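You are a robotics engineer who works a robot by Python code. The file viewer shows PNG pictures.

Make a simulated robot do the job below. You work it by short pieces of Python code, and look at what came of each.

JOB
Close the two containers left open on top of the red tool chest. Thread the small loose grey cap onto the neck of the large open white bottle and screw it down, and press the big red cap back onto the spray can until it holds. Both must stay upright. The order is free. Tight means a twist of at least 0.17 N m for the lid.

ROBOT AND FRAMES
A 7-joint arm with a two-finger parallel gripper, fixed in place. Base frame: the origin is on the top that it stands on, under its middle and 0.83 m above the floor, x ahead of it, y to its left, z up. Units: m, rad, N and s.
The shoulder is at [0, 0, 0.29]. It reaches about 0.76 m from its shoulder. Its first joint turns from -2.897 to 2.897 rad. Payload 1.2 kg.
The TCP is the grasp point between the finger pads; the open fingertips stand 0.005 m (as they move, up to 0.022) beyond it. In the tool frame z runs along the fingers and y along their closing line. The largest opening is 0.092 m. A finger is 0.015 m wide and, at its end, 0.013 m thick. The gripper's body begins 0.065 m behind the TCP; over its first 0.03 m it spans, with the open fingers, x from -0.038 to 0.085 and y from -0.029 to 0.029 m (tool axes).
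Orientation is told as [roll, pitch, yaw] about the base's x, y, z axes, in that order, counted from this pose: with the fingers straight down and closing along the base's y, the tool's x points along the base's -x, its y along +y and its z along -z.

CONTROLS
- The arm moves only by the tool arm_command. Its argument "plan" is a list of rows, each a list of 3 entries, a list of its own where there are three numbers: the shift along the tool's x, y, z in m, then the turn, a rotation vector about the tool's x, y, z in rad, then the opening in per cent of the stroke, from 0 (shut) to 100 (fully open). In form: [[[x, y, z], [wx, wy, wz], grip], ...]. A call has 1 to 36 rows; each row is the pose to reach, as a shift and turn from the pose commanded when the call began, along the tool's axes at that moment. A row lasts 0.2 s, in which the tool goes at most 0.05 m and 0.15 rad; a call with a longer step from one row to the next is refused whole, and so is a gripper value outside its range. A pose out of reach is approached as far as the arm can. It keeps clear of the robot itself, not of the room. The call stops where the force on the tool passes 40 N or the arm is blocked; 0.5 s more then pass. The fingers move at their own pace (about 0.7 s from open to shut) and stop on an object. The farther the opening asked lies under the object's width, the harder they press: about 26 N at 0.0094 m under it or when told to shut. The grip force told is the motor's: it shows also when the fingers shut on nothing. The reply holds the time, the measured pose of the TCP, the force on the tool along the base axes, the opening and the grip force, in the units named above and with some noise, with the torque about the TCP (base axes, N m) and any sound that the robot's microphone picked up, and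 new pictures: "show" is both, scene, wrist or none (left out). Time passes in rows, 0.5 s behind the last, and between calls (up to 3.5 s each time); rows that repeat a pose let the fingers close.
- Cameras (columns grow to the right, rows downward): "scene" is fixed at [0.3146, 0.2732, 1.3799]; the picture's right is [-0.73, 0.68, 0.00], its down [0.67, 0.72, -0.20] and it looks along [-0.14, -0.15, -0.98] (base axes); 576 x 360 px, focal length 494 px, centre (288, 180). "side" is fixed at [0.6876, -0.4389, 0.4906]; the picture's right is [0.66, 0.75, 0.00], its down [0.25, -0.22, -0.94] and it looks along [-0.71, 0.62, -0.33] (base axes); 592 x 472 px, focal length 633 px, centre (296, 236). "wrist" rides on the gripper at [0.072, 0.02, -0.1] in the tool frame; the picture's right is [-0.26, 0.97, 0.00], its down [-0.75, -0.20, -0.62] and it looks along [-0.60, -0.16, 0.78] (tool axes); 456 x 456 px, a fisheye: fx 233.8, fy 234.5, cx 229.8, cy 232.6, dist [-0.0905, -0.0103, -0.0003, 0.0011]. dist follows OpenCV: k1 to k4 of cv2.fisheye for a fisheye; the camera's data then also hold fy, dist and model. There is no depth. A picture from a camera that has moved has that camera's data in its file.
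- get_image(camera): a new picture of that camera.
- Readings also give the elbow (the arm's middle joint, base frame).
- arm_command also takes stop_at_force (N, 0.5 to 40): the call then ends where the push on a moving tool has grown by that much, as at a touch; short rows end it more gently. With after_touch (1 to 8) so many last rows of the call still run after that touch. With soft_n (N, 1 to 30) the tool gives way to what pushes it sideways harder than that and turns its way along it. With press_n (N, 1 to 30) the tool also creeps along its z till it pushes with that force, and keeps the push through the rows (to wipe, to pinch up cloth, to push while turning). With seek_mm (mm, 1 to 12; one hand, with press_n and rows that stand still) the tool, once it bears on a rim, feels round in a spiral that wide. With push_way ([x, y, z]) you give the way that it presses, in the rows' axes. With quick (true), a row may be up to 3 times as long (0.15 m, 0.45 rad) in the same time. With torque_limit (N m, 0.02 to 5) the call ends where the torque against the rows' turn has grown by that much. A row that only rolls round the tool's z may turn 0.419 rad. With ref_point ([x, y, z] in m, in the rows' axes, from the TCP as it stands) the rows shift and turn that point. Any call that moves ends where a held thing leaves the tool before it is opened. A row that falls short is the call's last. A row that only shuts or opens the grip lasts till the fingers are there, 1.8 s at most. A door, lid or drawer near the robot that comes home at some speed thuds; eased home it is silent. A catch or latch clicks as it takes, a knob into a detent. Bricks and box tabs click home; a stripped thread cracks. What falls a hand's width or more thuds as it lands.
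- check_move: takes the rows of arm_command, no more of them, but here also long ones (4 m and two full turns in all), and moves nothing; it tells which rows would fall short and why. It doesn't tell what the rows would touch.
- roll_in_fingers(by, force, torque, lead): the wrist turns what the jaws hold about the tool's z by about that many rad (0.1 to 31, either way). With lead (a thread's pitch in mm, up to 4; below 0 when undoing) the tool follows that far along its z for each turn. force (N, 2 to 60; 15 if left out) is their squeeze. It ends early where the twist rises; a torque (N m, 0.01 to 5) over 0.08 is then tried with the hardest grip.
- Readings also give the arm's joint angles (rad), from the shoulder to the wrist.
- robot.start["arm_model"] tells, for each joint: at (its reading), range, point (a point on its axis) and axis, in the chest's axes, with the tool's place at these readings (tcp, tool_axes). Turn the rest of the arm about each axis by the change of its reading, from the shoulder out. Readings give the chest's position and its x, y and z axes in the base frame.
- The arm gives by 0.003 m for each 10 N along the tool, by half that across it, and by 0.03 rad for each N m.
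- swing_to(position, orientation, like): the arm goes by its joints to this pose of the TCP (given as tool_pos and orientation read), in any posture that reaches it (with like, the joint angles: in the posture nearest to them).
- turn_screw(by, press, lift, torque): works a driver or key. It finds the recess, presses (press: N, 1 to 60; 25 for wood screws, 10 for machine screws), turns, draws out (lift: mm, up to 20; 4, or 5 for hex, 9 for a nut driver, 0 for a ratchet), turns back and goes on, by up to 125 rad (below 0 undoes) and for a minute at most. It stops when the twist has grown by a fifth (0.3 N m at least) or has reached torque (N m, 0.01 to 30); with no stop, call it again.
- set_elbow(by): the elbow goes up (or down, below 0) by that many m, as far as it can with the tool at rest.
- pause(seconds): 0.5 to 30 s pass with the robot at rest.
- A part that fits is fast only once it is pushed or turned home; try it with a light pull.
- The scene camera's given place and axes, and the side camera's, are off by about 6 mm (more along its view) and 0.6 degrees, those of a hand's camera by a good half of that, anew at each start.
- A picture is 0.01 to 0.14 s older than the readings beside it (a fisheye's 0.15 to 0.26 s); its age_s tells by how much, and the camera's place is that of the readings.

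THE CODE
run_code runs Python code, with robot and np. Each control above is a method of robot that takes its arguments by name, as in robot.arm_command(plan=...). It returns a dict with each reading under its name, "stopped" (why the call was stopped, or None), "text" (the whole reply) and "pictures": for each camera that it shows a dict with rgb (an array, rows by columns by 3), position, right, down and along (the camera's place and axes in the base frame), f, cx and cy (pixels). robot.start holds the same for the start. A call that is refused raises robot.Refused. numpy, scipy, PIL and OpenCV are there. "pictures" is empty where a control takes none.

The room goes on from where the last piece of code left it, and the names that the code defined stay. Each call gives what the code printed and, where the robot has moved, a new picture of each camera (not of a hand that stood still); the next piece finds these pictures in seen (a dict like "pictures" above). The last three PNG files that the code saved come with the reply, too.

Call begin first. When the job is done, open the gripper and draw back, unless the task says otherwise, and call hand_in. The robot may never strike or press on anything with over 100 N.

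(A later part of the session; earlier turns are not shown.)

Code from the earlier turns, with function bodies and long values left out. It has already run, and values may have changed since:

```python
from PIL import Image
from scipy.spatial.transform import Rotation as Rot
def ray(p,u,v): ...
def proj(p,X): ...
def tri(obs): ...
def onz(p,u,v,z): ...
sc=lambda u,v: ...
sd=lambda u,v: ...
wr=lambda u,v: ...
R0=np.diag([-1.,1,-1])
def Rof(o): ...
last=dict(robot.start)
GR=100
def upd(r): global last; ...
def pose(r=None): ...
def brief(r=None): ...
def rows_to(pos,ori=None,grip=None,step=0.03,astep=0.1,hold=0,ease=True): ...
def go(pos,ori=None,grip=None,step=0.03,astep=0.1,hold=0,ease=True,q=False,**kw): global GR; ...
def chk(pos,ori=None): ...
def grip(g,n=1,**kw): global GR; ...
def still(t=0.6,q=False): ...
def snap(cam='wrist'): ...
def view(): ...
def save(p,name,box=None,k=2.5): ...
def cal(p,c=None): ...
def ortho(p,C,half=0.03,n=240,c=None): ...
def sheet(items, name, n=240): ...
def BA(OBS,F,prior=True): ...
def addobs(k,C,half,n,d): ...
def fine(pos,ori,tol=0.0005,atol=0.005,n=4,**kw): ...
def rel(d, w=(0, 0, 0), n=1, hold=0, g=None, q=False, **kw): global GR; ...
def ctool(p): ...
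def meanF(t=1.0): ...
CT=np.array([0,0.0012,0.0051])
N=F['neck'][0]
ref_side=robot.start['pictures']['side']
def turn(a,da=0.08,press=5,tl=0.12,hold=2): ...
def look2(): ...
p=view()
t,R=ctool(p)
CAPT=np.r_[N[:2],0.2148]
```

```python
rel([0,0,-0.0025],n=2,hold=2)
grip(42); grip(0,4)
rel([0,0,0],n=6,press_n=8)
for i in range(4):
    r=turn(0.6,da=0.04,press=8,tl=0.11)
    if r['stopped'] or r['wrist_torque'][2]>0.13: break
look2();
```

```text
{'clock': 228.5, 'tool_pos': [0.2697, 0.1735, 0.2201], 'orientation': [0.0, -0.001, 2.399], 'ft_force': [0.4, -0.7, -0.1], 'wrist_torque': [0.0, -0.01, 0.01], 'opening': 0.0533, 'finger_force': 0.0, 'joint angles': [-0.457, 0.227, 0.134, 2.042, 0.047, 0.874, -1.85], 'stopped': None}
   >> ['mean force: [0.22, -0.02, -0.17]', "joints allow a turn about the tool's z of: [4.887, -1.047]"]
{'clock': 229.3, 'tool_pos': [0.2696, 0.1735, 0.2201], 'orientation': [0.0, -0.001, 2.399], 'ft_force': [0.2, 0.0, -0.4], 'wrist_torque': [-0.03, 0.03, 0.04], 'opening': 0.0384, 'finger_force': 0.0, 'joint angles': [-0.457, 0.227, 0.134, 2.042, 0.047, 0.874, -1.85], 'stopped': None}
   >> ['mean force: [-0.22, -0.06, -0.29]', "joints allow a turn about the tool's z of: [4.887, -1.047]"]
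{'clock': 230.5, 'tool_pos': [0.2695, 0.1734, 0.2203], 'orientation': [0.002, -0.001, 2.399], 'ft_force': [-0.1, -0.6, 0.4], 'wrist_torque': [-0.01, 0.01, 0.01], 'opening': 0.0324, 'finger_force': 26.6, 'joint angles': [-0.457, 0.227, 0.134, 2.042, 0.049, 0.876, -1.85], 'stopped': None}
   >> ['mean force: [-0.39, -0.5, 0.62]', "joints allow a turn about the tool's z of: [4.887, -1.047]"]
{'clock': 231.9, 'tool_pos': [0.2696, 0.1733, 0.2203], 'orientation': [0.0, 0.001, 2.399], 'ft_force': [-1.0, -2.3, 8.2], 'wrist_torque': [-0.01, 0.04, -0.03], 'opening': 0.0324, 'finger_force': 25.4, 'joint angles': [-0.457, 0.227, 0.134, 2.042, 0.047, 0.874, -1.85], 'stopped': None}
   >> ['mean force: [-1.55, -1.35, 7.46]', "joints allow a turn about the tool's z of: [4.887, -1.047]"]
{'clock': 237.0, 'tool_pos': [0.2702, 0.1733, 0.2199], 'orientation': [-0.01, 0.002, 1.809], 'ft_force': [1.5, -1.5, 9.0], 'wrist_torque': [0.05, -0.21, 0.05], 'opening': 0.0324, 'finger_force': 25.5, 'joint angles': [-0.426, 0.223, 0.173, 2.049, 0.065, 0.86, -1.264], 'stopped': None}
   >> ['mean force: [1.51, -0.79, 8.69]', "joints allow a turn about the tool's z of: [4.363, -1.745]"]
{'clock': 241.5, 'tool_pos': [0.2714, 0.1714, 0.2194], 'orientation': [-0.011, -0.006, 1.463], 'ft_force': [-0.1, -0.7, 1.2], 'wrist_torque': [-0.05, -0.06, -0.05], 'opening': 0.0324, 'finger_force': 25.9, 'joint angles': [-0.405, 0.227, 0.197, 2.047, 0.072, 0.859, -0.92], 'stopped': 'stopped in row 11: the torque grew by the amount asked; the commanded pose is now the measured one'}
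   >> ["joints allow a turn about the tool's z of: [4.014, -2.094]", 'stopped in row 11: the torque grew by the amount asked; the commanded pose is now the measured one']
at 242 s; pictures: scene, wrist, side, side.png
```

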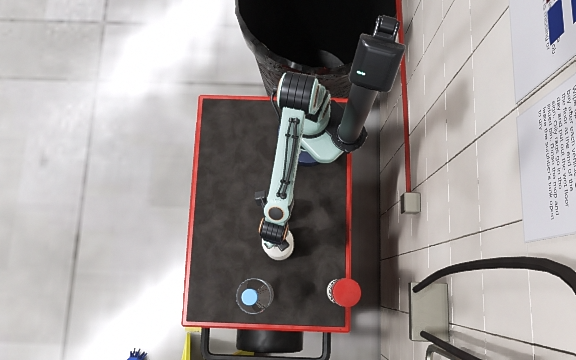

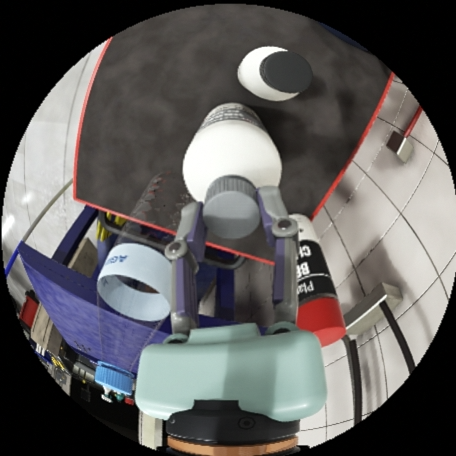

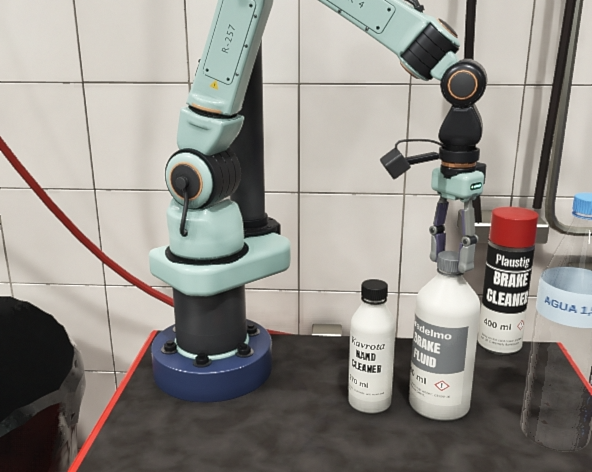

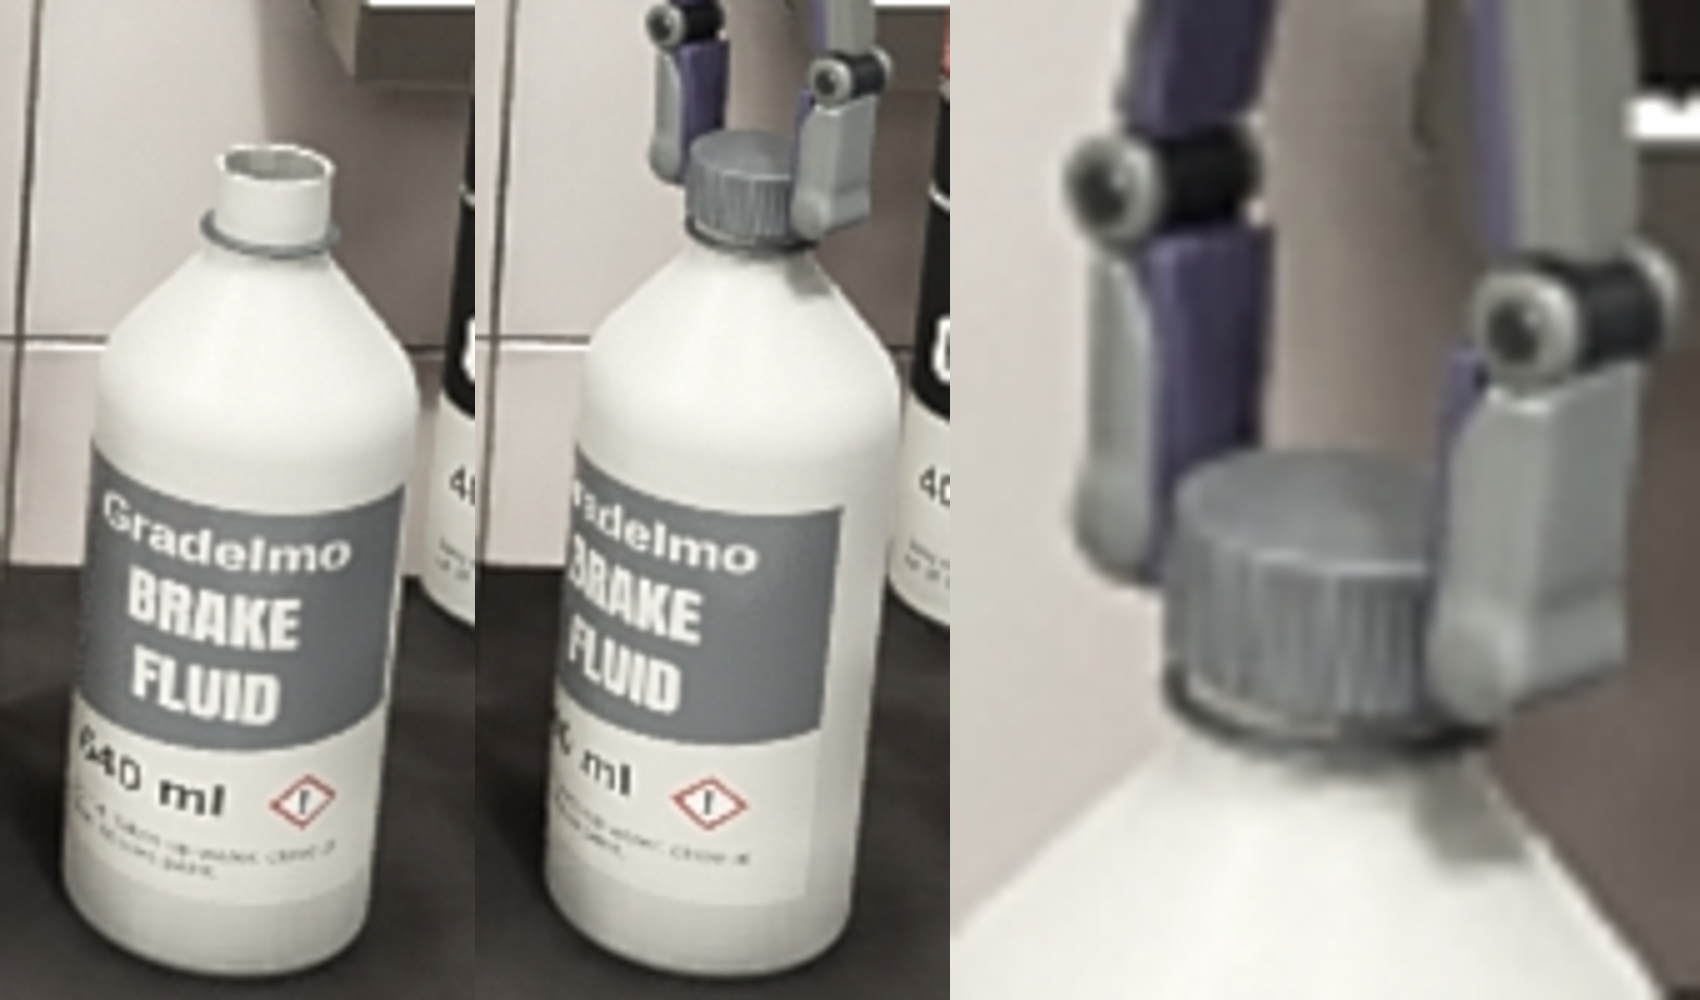

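```python
def diamond(ps):
    im=ps['rgb'].astype(float)
    sub=im[372:400,412:470]
    red=np.clip(sub[...,0]-0.5*(sub[...,1]+sub[...,2])-18,0,None)
    ys,xs=np.mgrid[372:400,412:470]
    u=(red*xs).sum()/red.sum(); v=(red*ys).sum()/red.sum()
    g=im[404:408,400:480].mean(axis=(0,2)); th=0.5*(g.max()*0.75+g.min())
    idx=np.where(g>th)[0]; i0,i1=idx[0],idx[-1]
    l=i0-(g[i0]-th)/(g[i0]-g[i0-1]); r=i1+(g[i1]-th)/(g[i1]-g[i1+1])
    c=400+(l+r)/2+1.2
    return np.degrees(np.arcsin(np.clip((u-c)/31.0,-1,1))),round(u,2),round(c,2)
print('start',diamond(ref_side),'now',diamond(snap('side')))
grip(42,2); grip(52)
go([0.2708,0.1722,0.2215],[0,0,1.46],hold=2)
p=view(); t,R=ctool(p); print(t,Rot.from_matrix(R@R0).as_euler('xyz'),'grasp xy',t+R@CT)
sheet([[(p,np.r_[N[:2],0.2143],0.03,[0.0163]),(p,np.r_[(t+R@CT)[:2],0.2143],0.03,[0.0163])]],'s.png',n=500)
print(diamond(look2()))
```

```text
start (np.float64(26.71737239464556), np.float64(454.19), np.float64(440.26)) now (np.float64(-1.6519077656856187), np.float64(440.9), np.float64(441.79))
{'clock': 242.5, 'tool_pos': [0.2714, 0.1715, 0.2194], 'orientation': [-0.011, -0.005, 1.464], 'ft_force': [-0.1, 0.1, -0.2], 'wrist_torque': [0.01, 0.0, 0.01], 'opening': 0.0385, 'finger_force': 0.1, 'joint angles': [-0.405, 0.227, 0.197, 2.047, 0.072, 0.86, -0.923], 'stopped': None}
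   >> ['mean force: [0.19, -0.27, 0.12]', "joints allow a turn about the tool's z of: [4.014, -2.094]"]
{'clock': 243.1, 'tool_pos': [0.2714, 0.1715, 0.2193], 'orientation': [-0.011, -0.005, 1.464], 'ft_force': [0.0, -0.5, -0.4], 'wrist_torque': [0.01, 0.01, 0.01], 'opening': 0.0477, 'finger_force': 0.0, 'joint angles': [-0.405, 0.227, 0.195, 2.047, 0.072, 0.859, -0.923], 'stopped': None}
   >> ['mean force: [-0.18, -0.11, 0.06]', "joints allow a turn about the tool's z of: [4.014, -2.094]"]
{'clock': 243.8, 'tool_pos': [0.2705, 0.1723, 0.2206], 'orientation': [0.001, -0.005, 1.457], 'ft_force': [1.1, -0.2, 1.0], 'wrist_torque': [-0.02, 0.02, -0.02], 'opening': 0.0473, 'finger_force': 0.1, 'joint angles': [-0.401, 0.229, 0.197, 2.037, 0.065, 0.88, -0.911], 'stopped': None}
   >> ['mean force: [-0.3, -0.07, 0.24]', "joints allow a turn about the tool's z of: [4.014, -2.094]"]
[0.2691 0.173  0.2216] [ 0.0021 -0.0034  1.4577] grasp xy [0.2679 0.1732 0.2165]
(np.float64(-1.658454816611589), np.float64(440.92), np.float64(441.81))
at 244 s; pictures: scene, wrist, side, s.png, side.png
```

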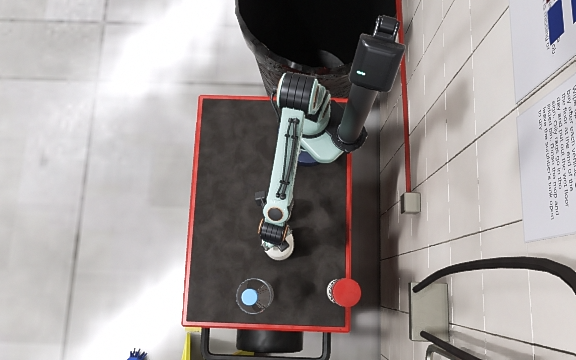

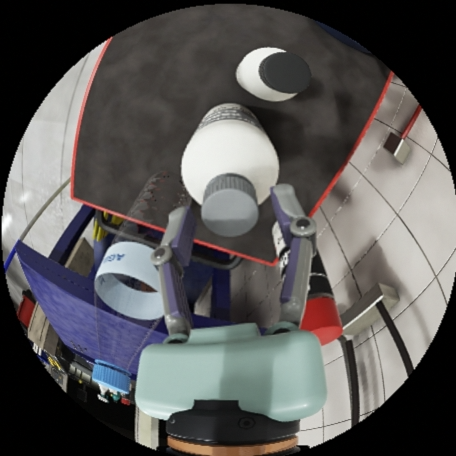

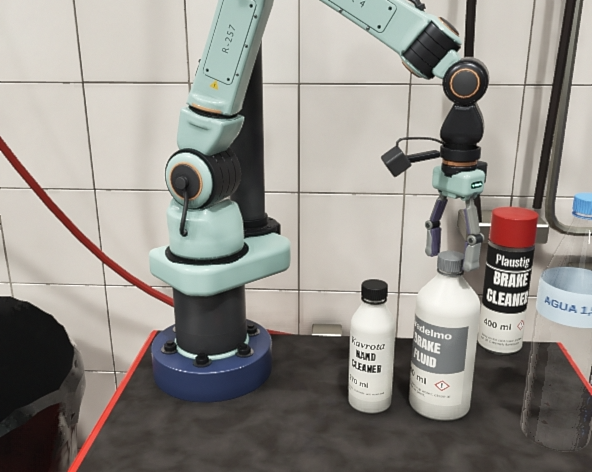

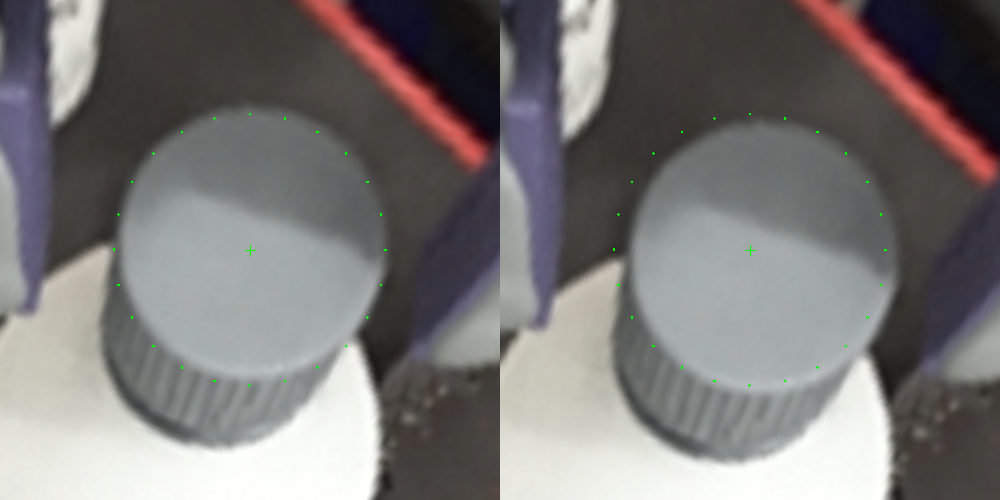

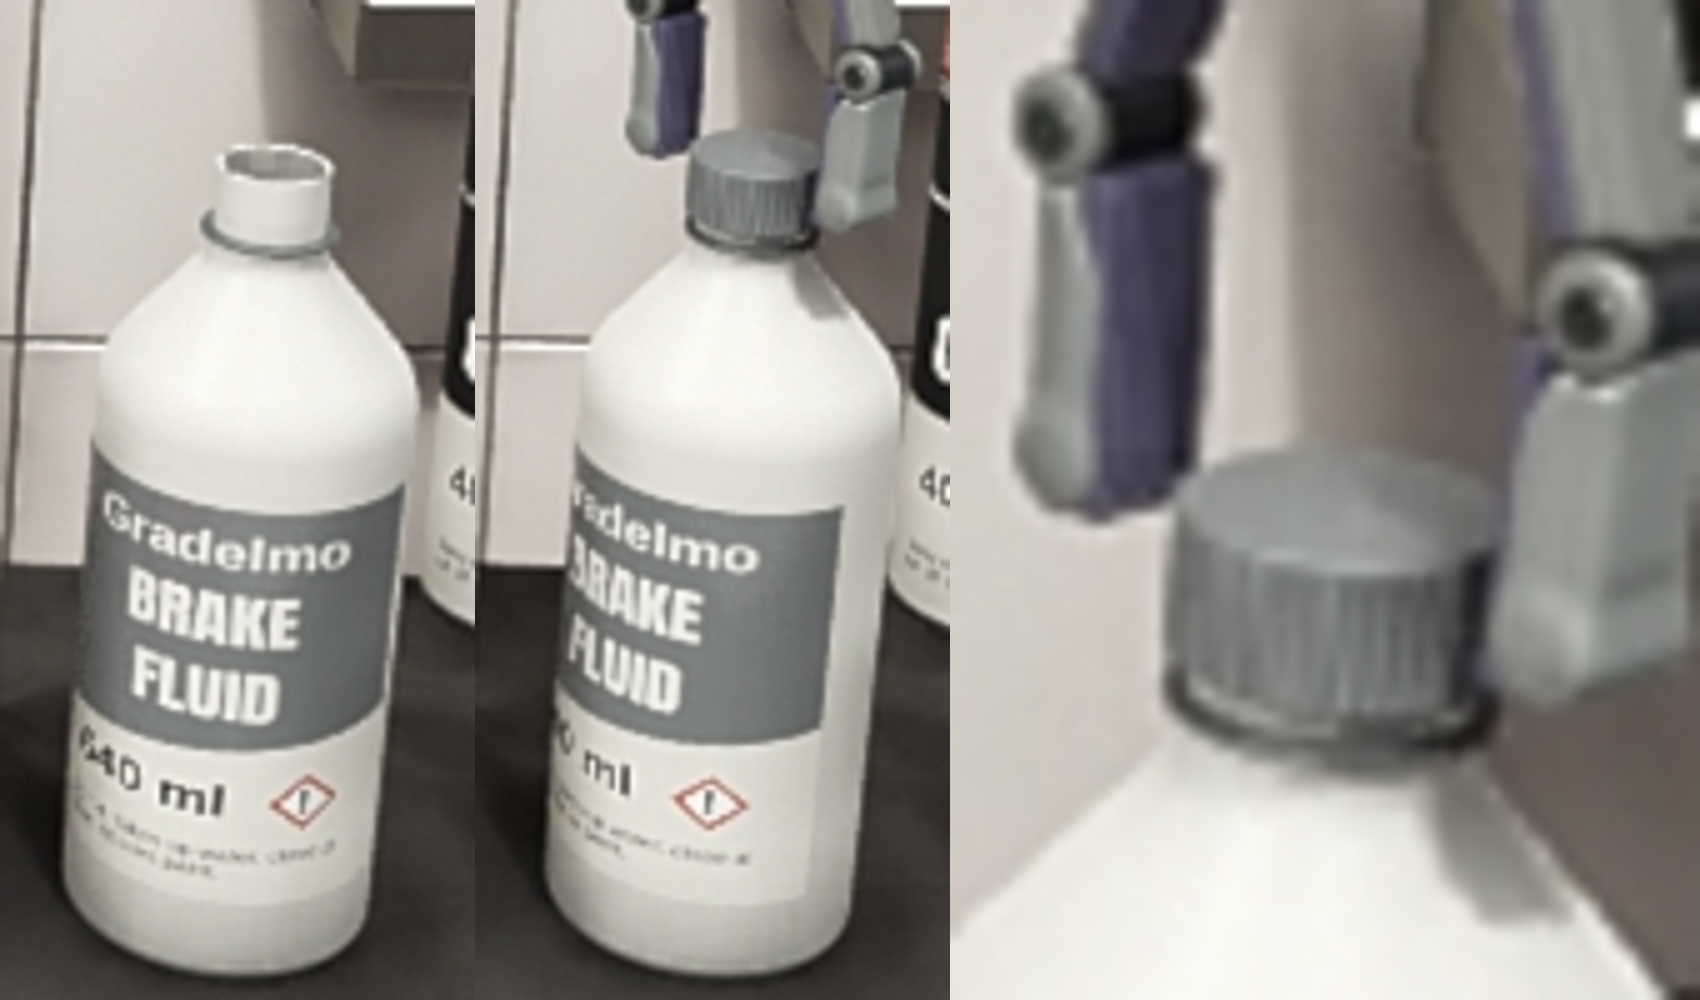

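```python
rel([0.0011,-0.0006,0.0],n=1,hold=2)
grip(42); grip(0,4)
ims=[view()]
for P_ in (10,14,17):
    rel([0,0,0],n=8,press_n=P_)
    ims.append(view()); print(ctool(ims[-1])[0], last['mean force'])
Image.fromarray(np.hstack([x['rgb'][160:260,180:290] for x in ims])).resize((1760,400),Image.BICUBIC).save('s.png')
print(diamond(look2()))
```

```text
{'clock': 245.0, 'tool_pos': [0.2721, 0.173, 0.2213], 'orientation': [0.001, -0.005, 1.457], 'ft_force': [0.4, 1.1, -0.7], 'wrist_torque': [0.0, -0.01, 0.03], 'opening': 0.0473, 'finger_force': 0.1, 'joint angles': [-0.4, 0.229, 0.195, 2.035, 0.063, 0.88, -0.915], 'stopped': None}
   >> ['mean force: [-0.05, -0.07, 0.13]', "joints allow a turn about the tool's z of: [4.014, -2.094]"]
{'clock': 245.6, 'tool_pos': [0.273, 0.1729, 0.2212], 'orientation': [0.001, -0.005, 1.456], 'ft_force': [-0.7, -0.6, 0.5], 'wrist_torque': [-0.02, 0.0, -0.03], 'opening': 0.0384, 'finger_force': 0.0, 'joint angles': [-0.401, 0.232, 0.197, 2.032, 0.065, 0.881, -0.915], 'stopped': None}
   >> ['mean force: [0.09, 0.06, -0.01]', "joints allow a turn about the tool's z of: [4.014, -2.094]"]
{'clock': 246.8, 'tool_pos': [0.2728, 0.1728, 0.2213], 'orientation': [0.003, -0.005, 1.457], 'ft_force': [-0.7, -0.3, 0.8], 'wrist_torque': [0.02, 0.04, 0.02], 'opening': 0.0326, 'finger_force': 26.0, 'joint angles': [-0.401, 0.232, 0.197, 2.032, 0.065, 0.883, -0.915], 'stopped': None}
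   >> ['mean force: [-0.9, -0.35, 0.2]', "joints allow a turn about the tool's z of: [4.014, -2.094]"]
{'clock': 249.1, 'tool_pos': [0.2731, 0.1729, 0.2213], 'orientation': [0.002, -0.003, 1.453], 'ft_force': [-1.0, -1.2, 10.7], 'wrist_torque': [-0.02, 0.01, -0.07], 'opening': 0.0326, 'finger_force': 25.4, 'joint angles': [-0.401, 0.23, 0.197, 2.032, 0.066, 0.88, -0.913], 'stopped': None}
   >> ['mean force: [-1.59, -0.56, 8.72]', "joints allow a turn about the tool's z of: [4.014, -2.094]"]
[0.2726 0.1741 0.2216] [-1.73, -1.15, 11.19]
{'clock': 251.4, 'tool_pos': [0.2732, 0.1728, 0.2212], 'orientation': [0.0, -0.005, 1.453], 'ft_force': [-1.8, -0.6, 14.4], 'wrist_torque': [-0.04, 0.03, -0.05], 'opening': 0.0326, 'finger_force': 26.0, 'joint angles': [-0.401, 0.23, 0.197, 2.033, 0.066, 0.878, -0.913], 'stopped': None}
   >> ['mean force: [-2.51, -0.98, 13.17]', "joints allow a turn about the tool's z of: [4.014, -2.094]"]
[0.272  0.173  0.2204] [-2.04, -1.15, 13.31]
{'clock': 253.7, 'tool_pos': [0.273, 0.1732, 0.2215], 'orientation': [-0.004, -0.006, 1.454], 'ft_force': [-2.1, -2.0, 18.7], 'wrist_torque': [-0.04, -0.07, -0.11], 'opening': 0.0319, 'finger_force': 25.7, 'joint angles': [-0.401, 0.23, 0.195, 2.035, 0.066, 0.873, -0.913], 'stopped': None}
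   >> ['mean force: [-2.48, -0.79, 16.83]', "joints allow a turn about the tool's z of: [4.014, -2.094]"]
[0.272  0.1726 0.2225] [-2.57, -0.61, 18.56]
(np.float64(0.50384171019681), np.float64(442.12), np.float64(441.84))
at 254 s; pictures: scene, wrist, side, s.png, side.png
```

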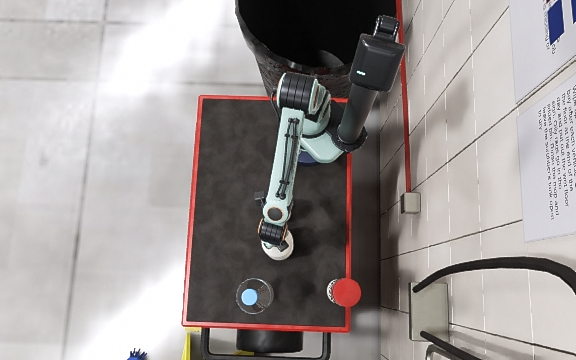

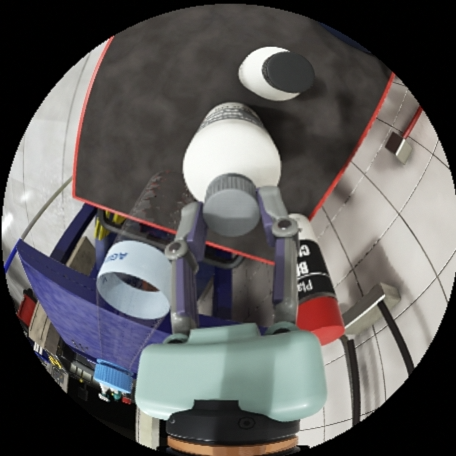

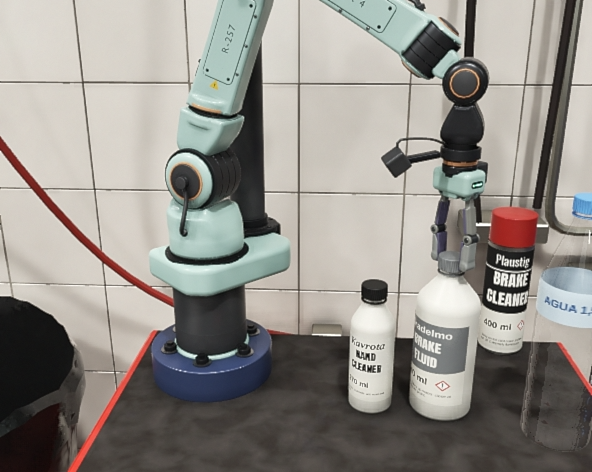

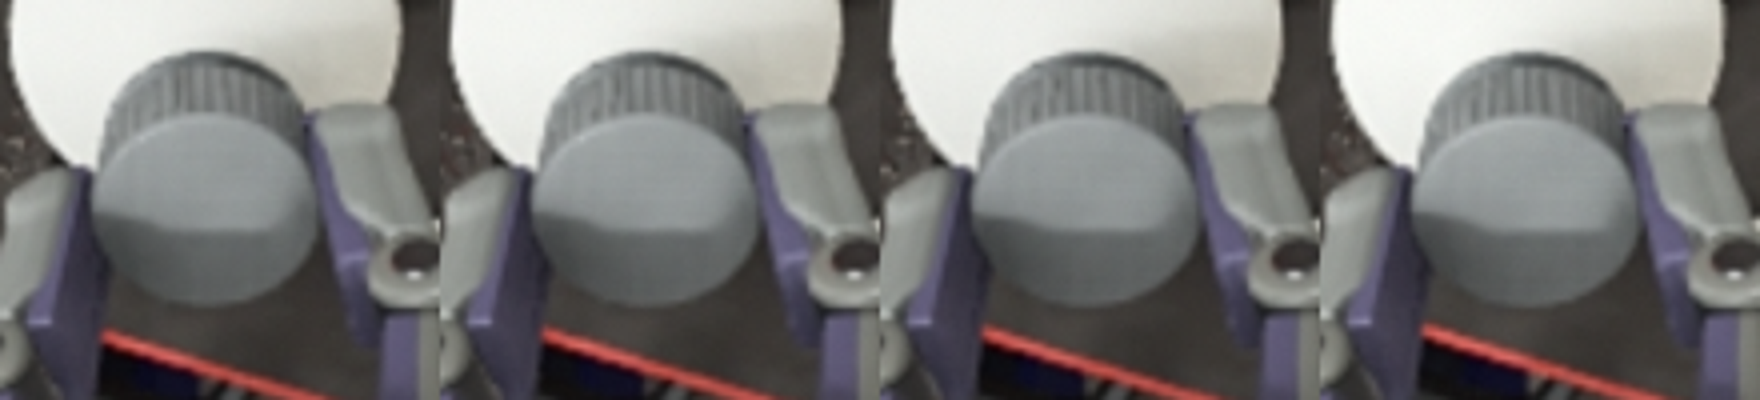

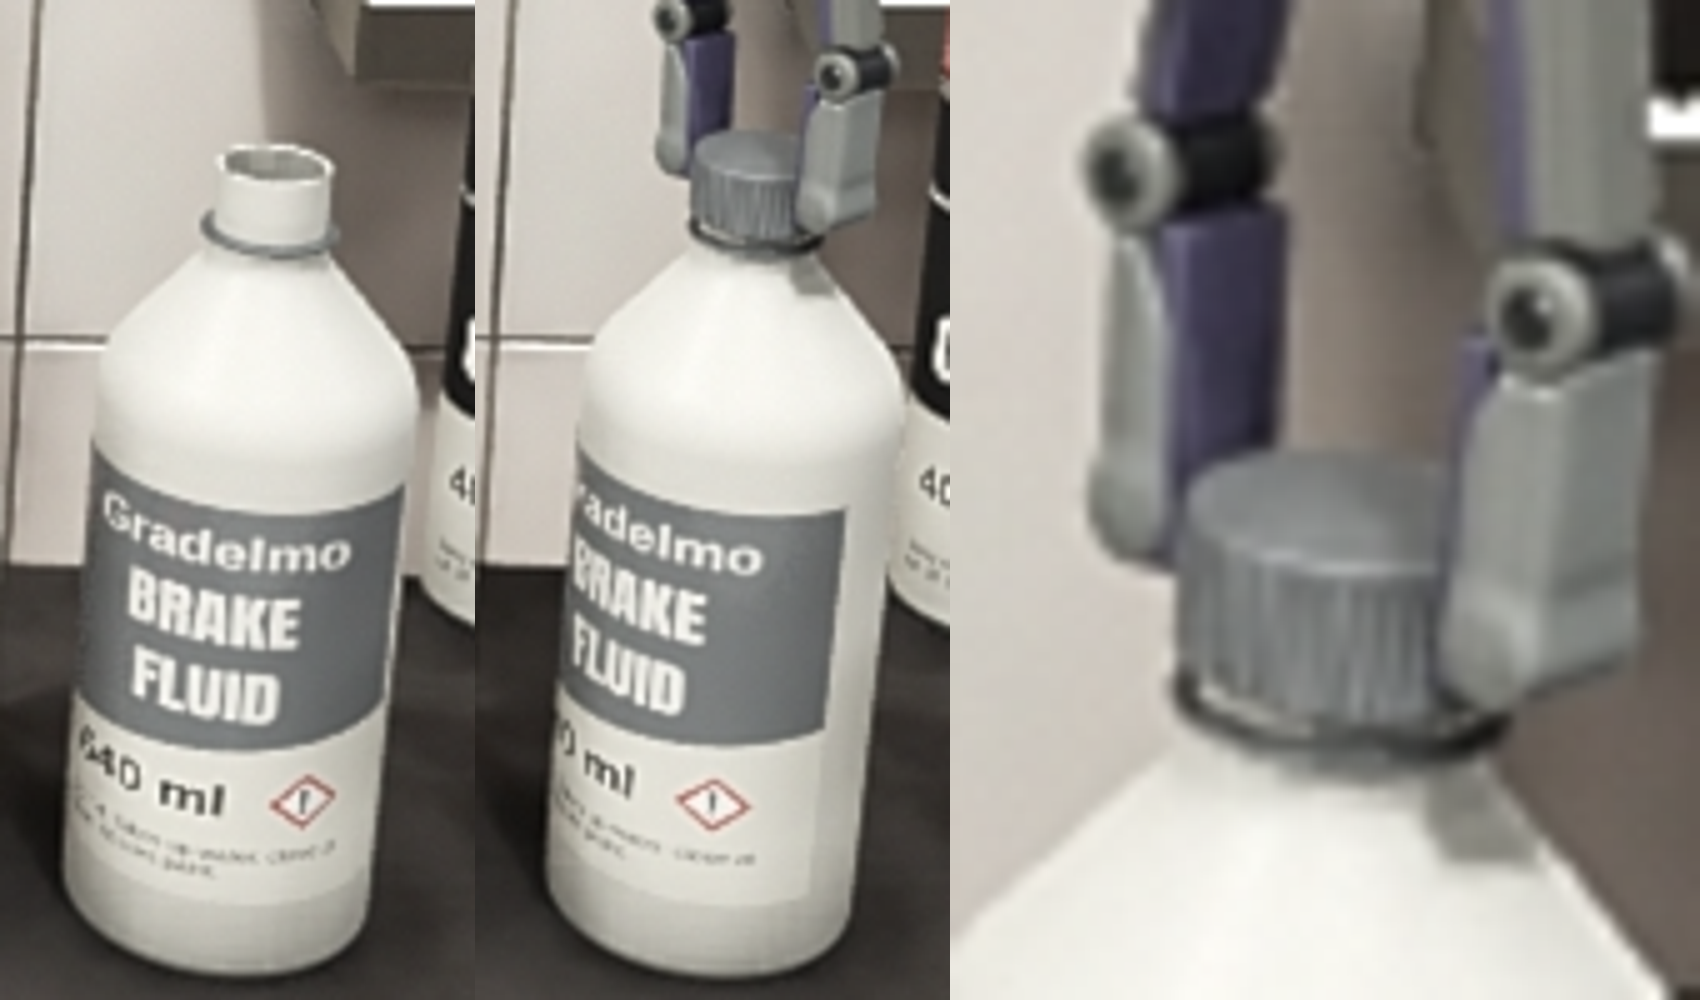

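```python
def tq(n=4):
    T=[];Fz=[]
    for i in range(n):
        r=robot.get_image(camera='side') if False else upd(robot.pause(seconds=0.5))
        T.append(r['wrist_torque']);Fz.append(r['mean force'])
    return np.mean(T,0),np.mean(Fz,0)
def step(a,n=2,**kw):
    rows=[[[0,0,0],[0,0,float(a*(i+1)/n)],GR] for i in range(n)]
    r=upd(robot.arm_command(plan=rows,**kw))
    d=diamond(snap('side'))
    print('yaw',r['orientation'],'z',r['tool_pos'][2],'F',r['ft_force'],'T',r['wrist_torque'],'open',r['opening'],'label %.1f'%d[0],r['stopped'],[l for l in r['text'].split('\n') if 'heard' in l])
    return r
for i in range(8):
    r=step(0.02)
    if r['wrist_torque'][2]>0.24: break
print(tq())
```

```text
yaw [-0.006, -0.004, 1.443] z 0.2215 F [-2.1, -1.0, 16.8] T [-0.05, -0.13, 0.1] open 0.0319 label 0.1 None []
yaw [-0.003, -0.006, 1.425] z 0.2214 F [-2.8, 0.1, 17.8] T [-0.04, -0.11, 0.12] open 0.0319 label -1.4 None []
yaw [-0.004, -0.003, 1.411] z 0.2211 F [-2.0, 0.2, 16.1] T [0.11, -0.04, 0.15] open 0.0319 label -2.4 None []
yaw [-0.005, -0.002, 1.392] z 0.221 F [-1.6, -0.1, 16.1] T [0.08, 0.01, 0.16] open 0.0319 label -2.8 None []
yaw [-0.003, -0.001, 1.371] z 0.221 F [-1.0, 0.2, 15.7] T [0.09, 0.0, 0.16] open 0.0319 label -2.8 None []
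yaw [-0.005, -0.002, 1.351] z 0.221 F [-1.7, 1.8, 16.3] T [-0.04, 0.07, 0.14] open 0.0319 label -3.4 None []
yaw [-0.008, -0.001, 1.326] z 0.2211 F [1.7, 2.1, 14.9] T [0.1, -0.03, 0.14] open 0.0319 label -4.5 None []
yaw [-0.001, -0.002, 1.308] z 0.2215 F [-2.2, 0.4, 15.8] T [0.12, 0.02, 0.15] open 0.0319 label -5.0 None []
(array([0.06  , 0.0225, 0.0625]), array([-1.9475,  2.02  , 15.79  ]))
at 262 s; pictures: scene, wrist, side
```

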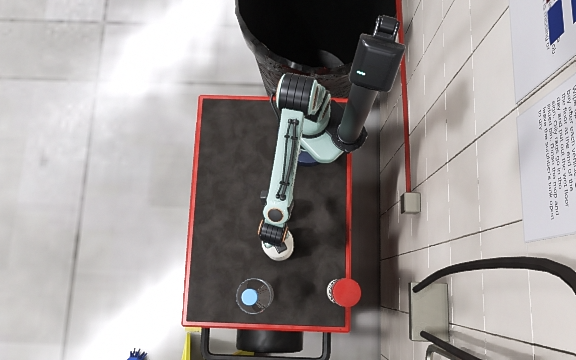

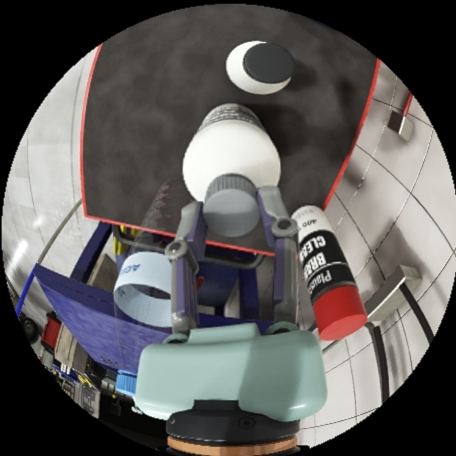

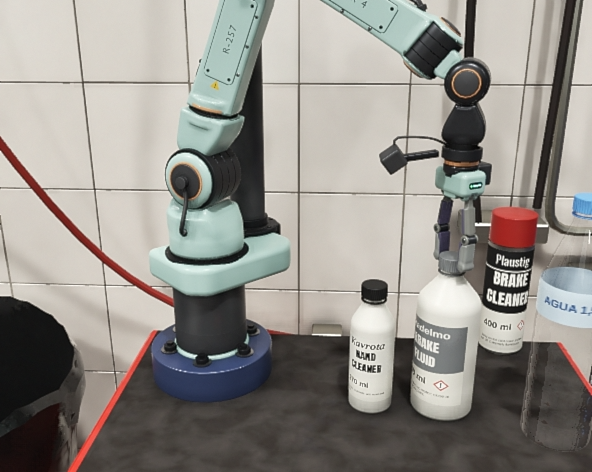

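```python
ims=[view()]
rel([0,0,0],n=8,press_n=21)
rel([0,0,0],n=8,press_n=25)
ims.append(view())
if last['tool_pos'][2]>0.2195:
    for i in range(8):
        r=step(0.02)
        if r['wrist_torque'][2]>0.26 or r['tool_pos'][2]<0.2185: break
ims.append(view())
Image.fromarray(np.hstack([x['rgb'][160:260,180:290] for x in ims])).resize((1650,500),Image.BICUBIC).save('s.png')
print(diamond(look2()))
```

```text
{'clock': 264.5, 'tool_pos': [0.2732, 0.1723, 0.2215], 'orientation': [-0.006, -0.003, 1.3], 'ft_force': [-1.0, 3.1, 20.2], 'wrist_torque': [-0.06, -0.15, -0.09], 'opening': 0.0319, 'finger_force': 26.4, 'joint angles': [-0.396, 0.234, 0.208, 2.032, 0.079, 0.876, -0.763], 'stopped': None}
   >> ['mean force: [-0.89, 1.98, 20.43]', "joints allow a turn about the tool's z of: [3.84, -2.269]"]
{'clock': 266.3, 'tool_pos': [0.2729, 0.1726, 0.2214], 'orientation': [-0.005, -0.003, 1.298], 'ft_force': [-0.6, 1.2, 23.9], 'wrist_torque': [-0.04, -0.04, -0.08], 'opening': 0.0319, 'finger_force': 25.3, 'joint angles': [-0.394, 0.234, 0.208, 2.03, 0.075, 0.876, -0.759], 'stopped': None}
   >> ['mean force: [-2.07, 1.06, 24.28]', "joints allow a turn about the tool's z of: [3.84, -2.269]"]
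yaw [0.002, -0.004, 1.288] z 0.2213 F [-3.7, 0.1, 26.3] T [-0.06, 0.04, 0.13] open 0.0319 label -5.1 None []
yaw [0.0, -0.008, 1.267] z 0.2212 F [-1.0, 0.6, 26.1] T [0.06, 0.03, 0.16] open 0.0319 label -5.1 None []
yaw [-0.002, -0.008, 1.249] z 0.2212 F [1.1, 0.8, 23.3] T [0.0, 0.01, 0.19] open 0.0319 label -5.1 None []
yaw [-0.004, -0.007, 1.233] z 0.2212 F [1.7, 0.2, 24.1] T [0.04, 0.08, 0.25] open 0.0319 label -5.0 None []
yaw [-0.001, -0.006, 1.212] z 0.2211 F [-2.1, 2.2, 23.2] T [0.11, 0.06, 0.23] open 0.0319 label -5.5 None []
yaw [0.0, -0.007, 1.191] z 0.2211 F [-0.4, 1.5, 24.1] T [0.04, 0.09, 0.25] open 0.0319 label -5.8 None []
yaw [0.002, -0.005, 1.172] z 0.2211 F [0.1, 0.1, 23.4] T [0.03, -0.08, 0.27] open 0.0319 label -6.5 None []
(np.float64(-6.594074630255603), np.float64(439.56), np.float64(443.12))
at 273 s; pictures: scene, wrist, side, s.png, side.png
```

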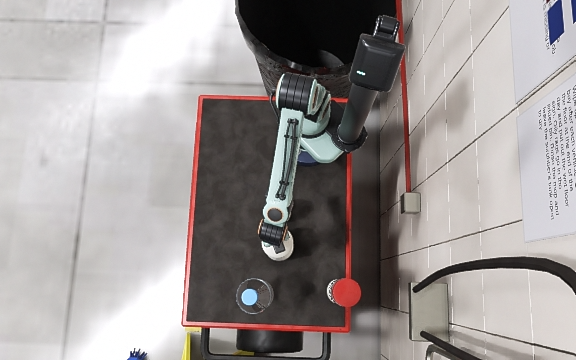

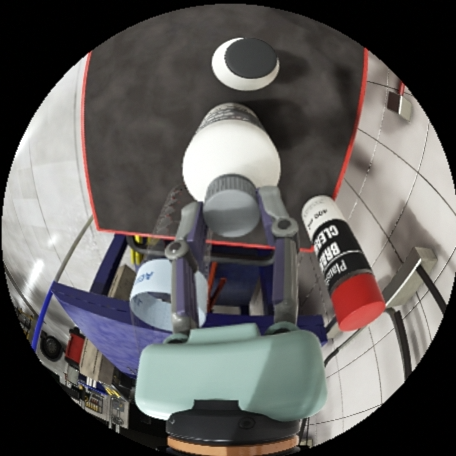

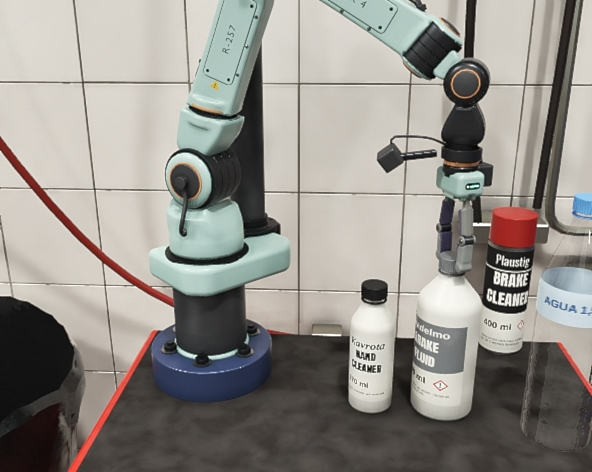

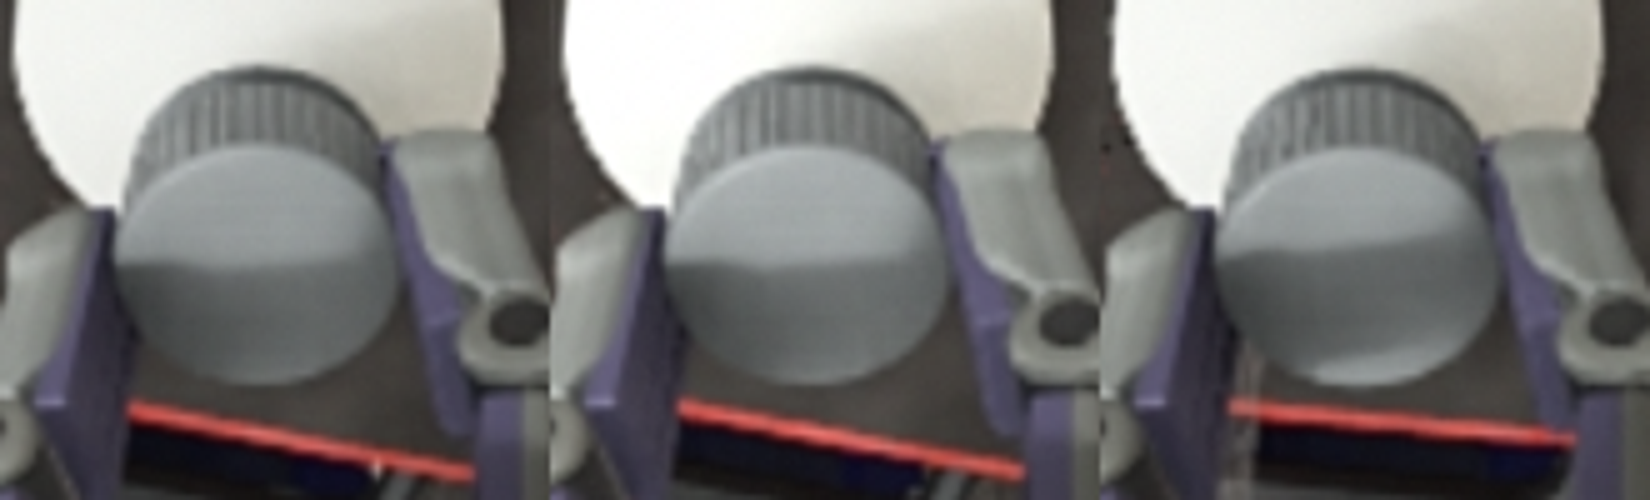

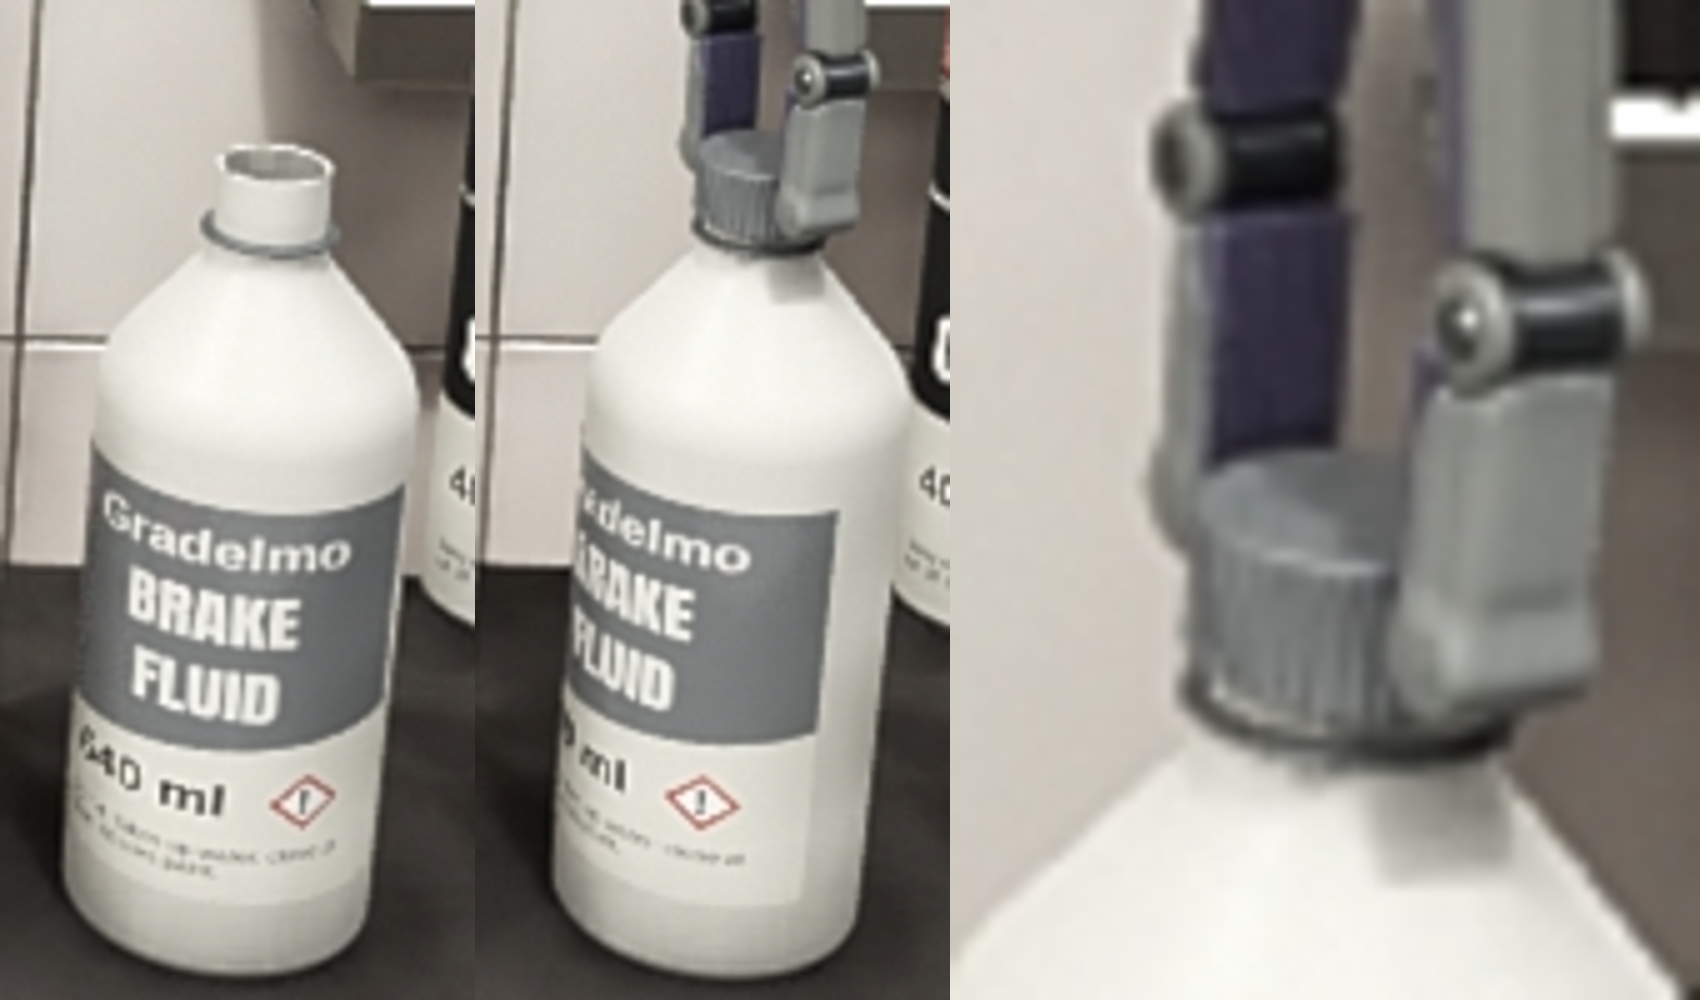

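```python
for i in range(14):
    f=last['ft_force'][2]
    dz=0.0015 if f>8 else 0.0006
    r=rel([0,0,dz],w=(0,0,-0.002 if f>8 else 0),n=1,hold=2,q=True)
    print(r['tool_pos'],r['orientation'],r['mean force'],r['wrist_torque'],[l for l in r['text'].split('\n') if 'heard' in l])
    if r['mean force'][2]<1.5: break
print(diamond(look2()))
```

```text
[0.2732, 0.1726, 0.2211] [-0.002, -0.007, 1.167] [0.45, 1.11, 18.94] [0.08, -0.06, 0.15] []
[0.2733, 0.1727, 0.2211] [-0.003, -0.005, 1.163] [-0.13, 0.07, 15.7] [0.06, -0.01, 0.19] []
[0.2731, 0.1726, 0.2211] [-0.003, -0.008, 1.163] [0.31, 1.2, 13.25] [0.07, -0.06, 0.1] []
[0.273, 0.1722, 0.2211] [-0.003, -0.006, 1.155] [1.62, 1.68, 7.72] [0.14, -0.06, 0.05] []
[0.2729, 0.1722, 0.2211] [-0.003, -0.007, 1.153] [2.01, 1.7, 7.62] [0.12, -0.1, 0.06] []
[0.2732, 0.1723, 0.2211] [-0.006, -0.006, 1.154] [0.97, 1.18, 4.71] [0.08, -0.08, 0.06] []
[0.2727, 0.1724, 0.2212] [-0.007, -0.003, 1.151] [1.54, -0.35, 2.69] [0.11, -0.21, 0.0] []
[0.2725, 0.1725, 0.2212] [-0.007, -0.003, 1.151] [2.25, 0.3, 2.6] [0.0, -0.23, 0.03] []
[0.2725, 0.172, 0.2205] [-0.007, -0.003, 1.151] [2.25, 0.52, 0.33] [0.1, -0.26, 0.02] []
(np.float64(-7.619406585233366), np.float64(438.76), np.float64(442.87))
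at 279 s; pictures: scene, wrist, side, side.png
```

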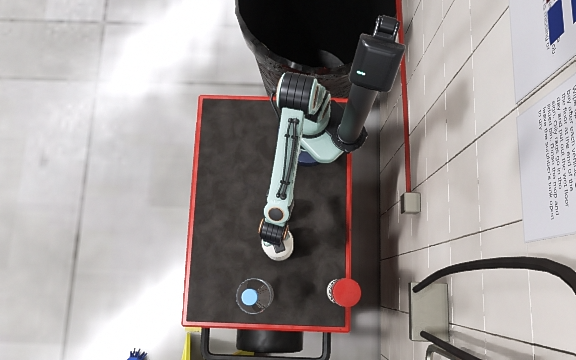

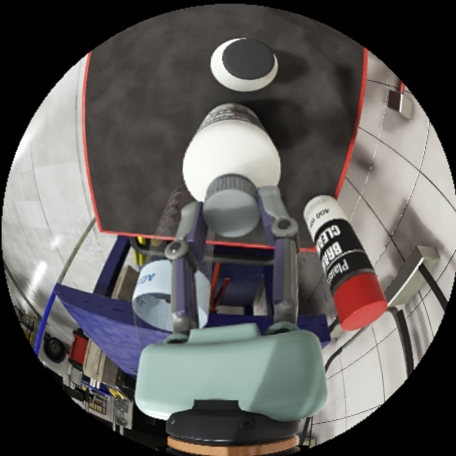

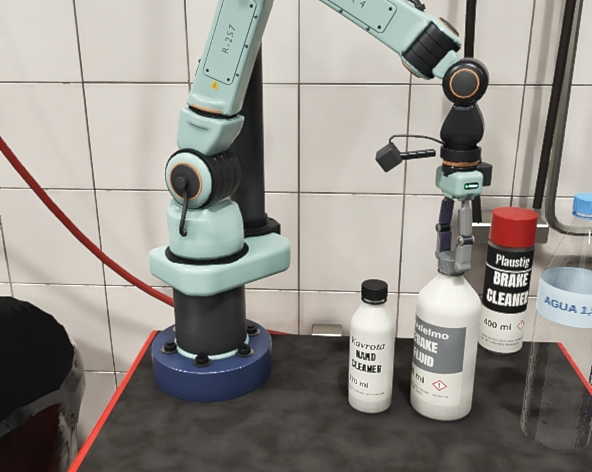

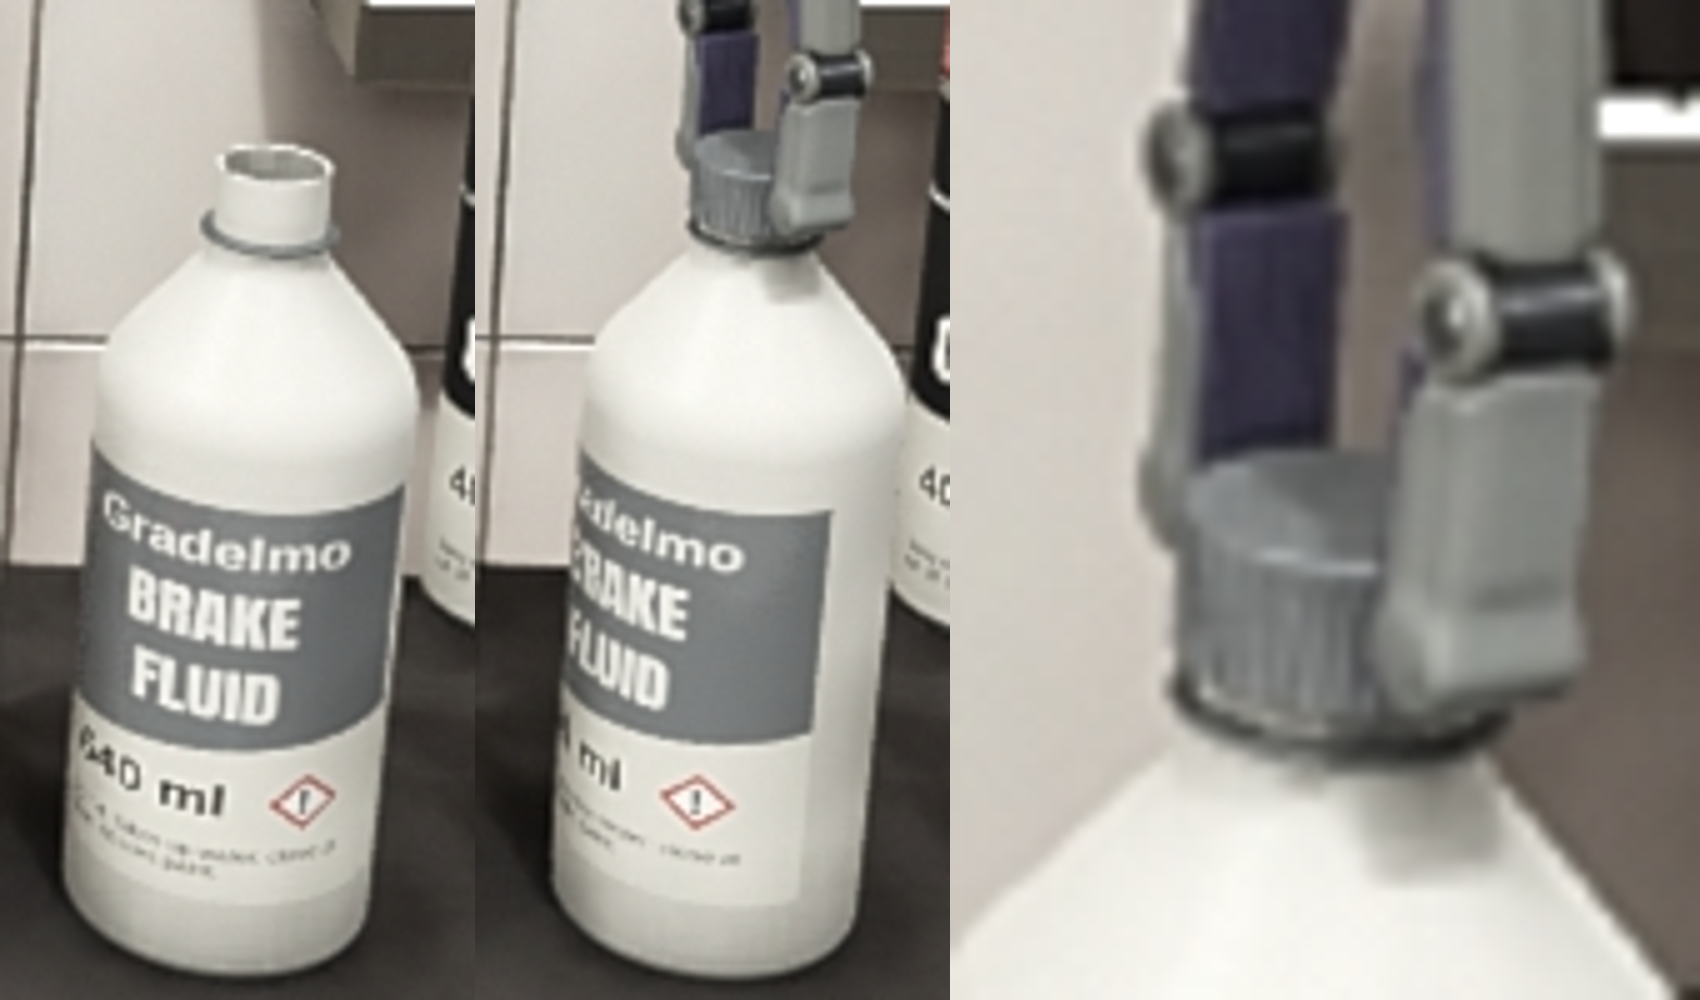

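```python
rel([0,0,0.005],n=8,hold=3)
print(tq(3))
if last['mean force'][2]<-2:
    rel([-0.002,-0.001,0],w=(0,0,0.58),n=16,hold=3)
    print(tq(2))
print(diamond(look2()))
```

```text
{'clock': 281.4, 'tool_pos': [0.2724, 0.172, 0.2247], 'orientation': [0.0, 0.003, 1.151], 'ft_force': [0.2, -0.2, -7.5], 'wrist_torque': [0.02, 0.0, -0.02], 'opening': 0.0319, 'finger_force': 26.2, 'joint angles': [-0.386, 0.227, 0.218, 2.028, 0.079, 0.89, -0.616], 'stopped': None}
   >> ['mean force: [0.4, -0.28, -7.29]', "joints allow a turn about the tool's z of: [3.665, -2.443]"]
(array([ 0.0067, -0.03  ,  0.    ]), array([ 0.2767, -0.03  , -7.2   ]))
{'clock': 286.8, 'tool_pos': [0.2705, 0.1702, 0.2233], 'orientation': [0.001, 0.002, 1.732], 'ft_force': [0.9, -0.2, -5.9], 'wrist_torque': [0.01, 0.03, 0.02], 'opening': 0.0319, 'finger_force': 25.9, 'joint angles': [-0.417, 0.222, 0.176, 2.035, 0.063, 0.888, -1.192], 'stopped': None}
   >> ['mean force: [-0.06, 0.26, -7.42]', "joints allow a turn about the tool's z of: [4.189, -1.745]"]
(array([ 0.015, -0.02 ,  0.005]), array([-0.295, -0.275, -6.97 ]))
(np.float64(24.89215986143933), np.float64(452.75), np.float64(439.7))
at 288 s; pictures: scene, wrist, side, side.png
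```

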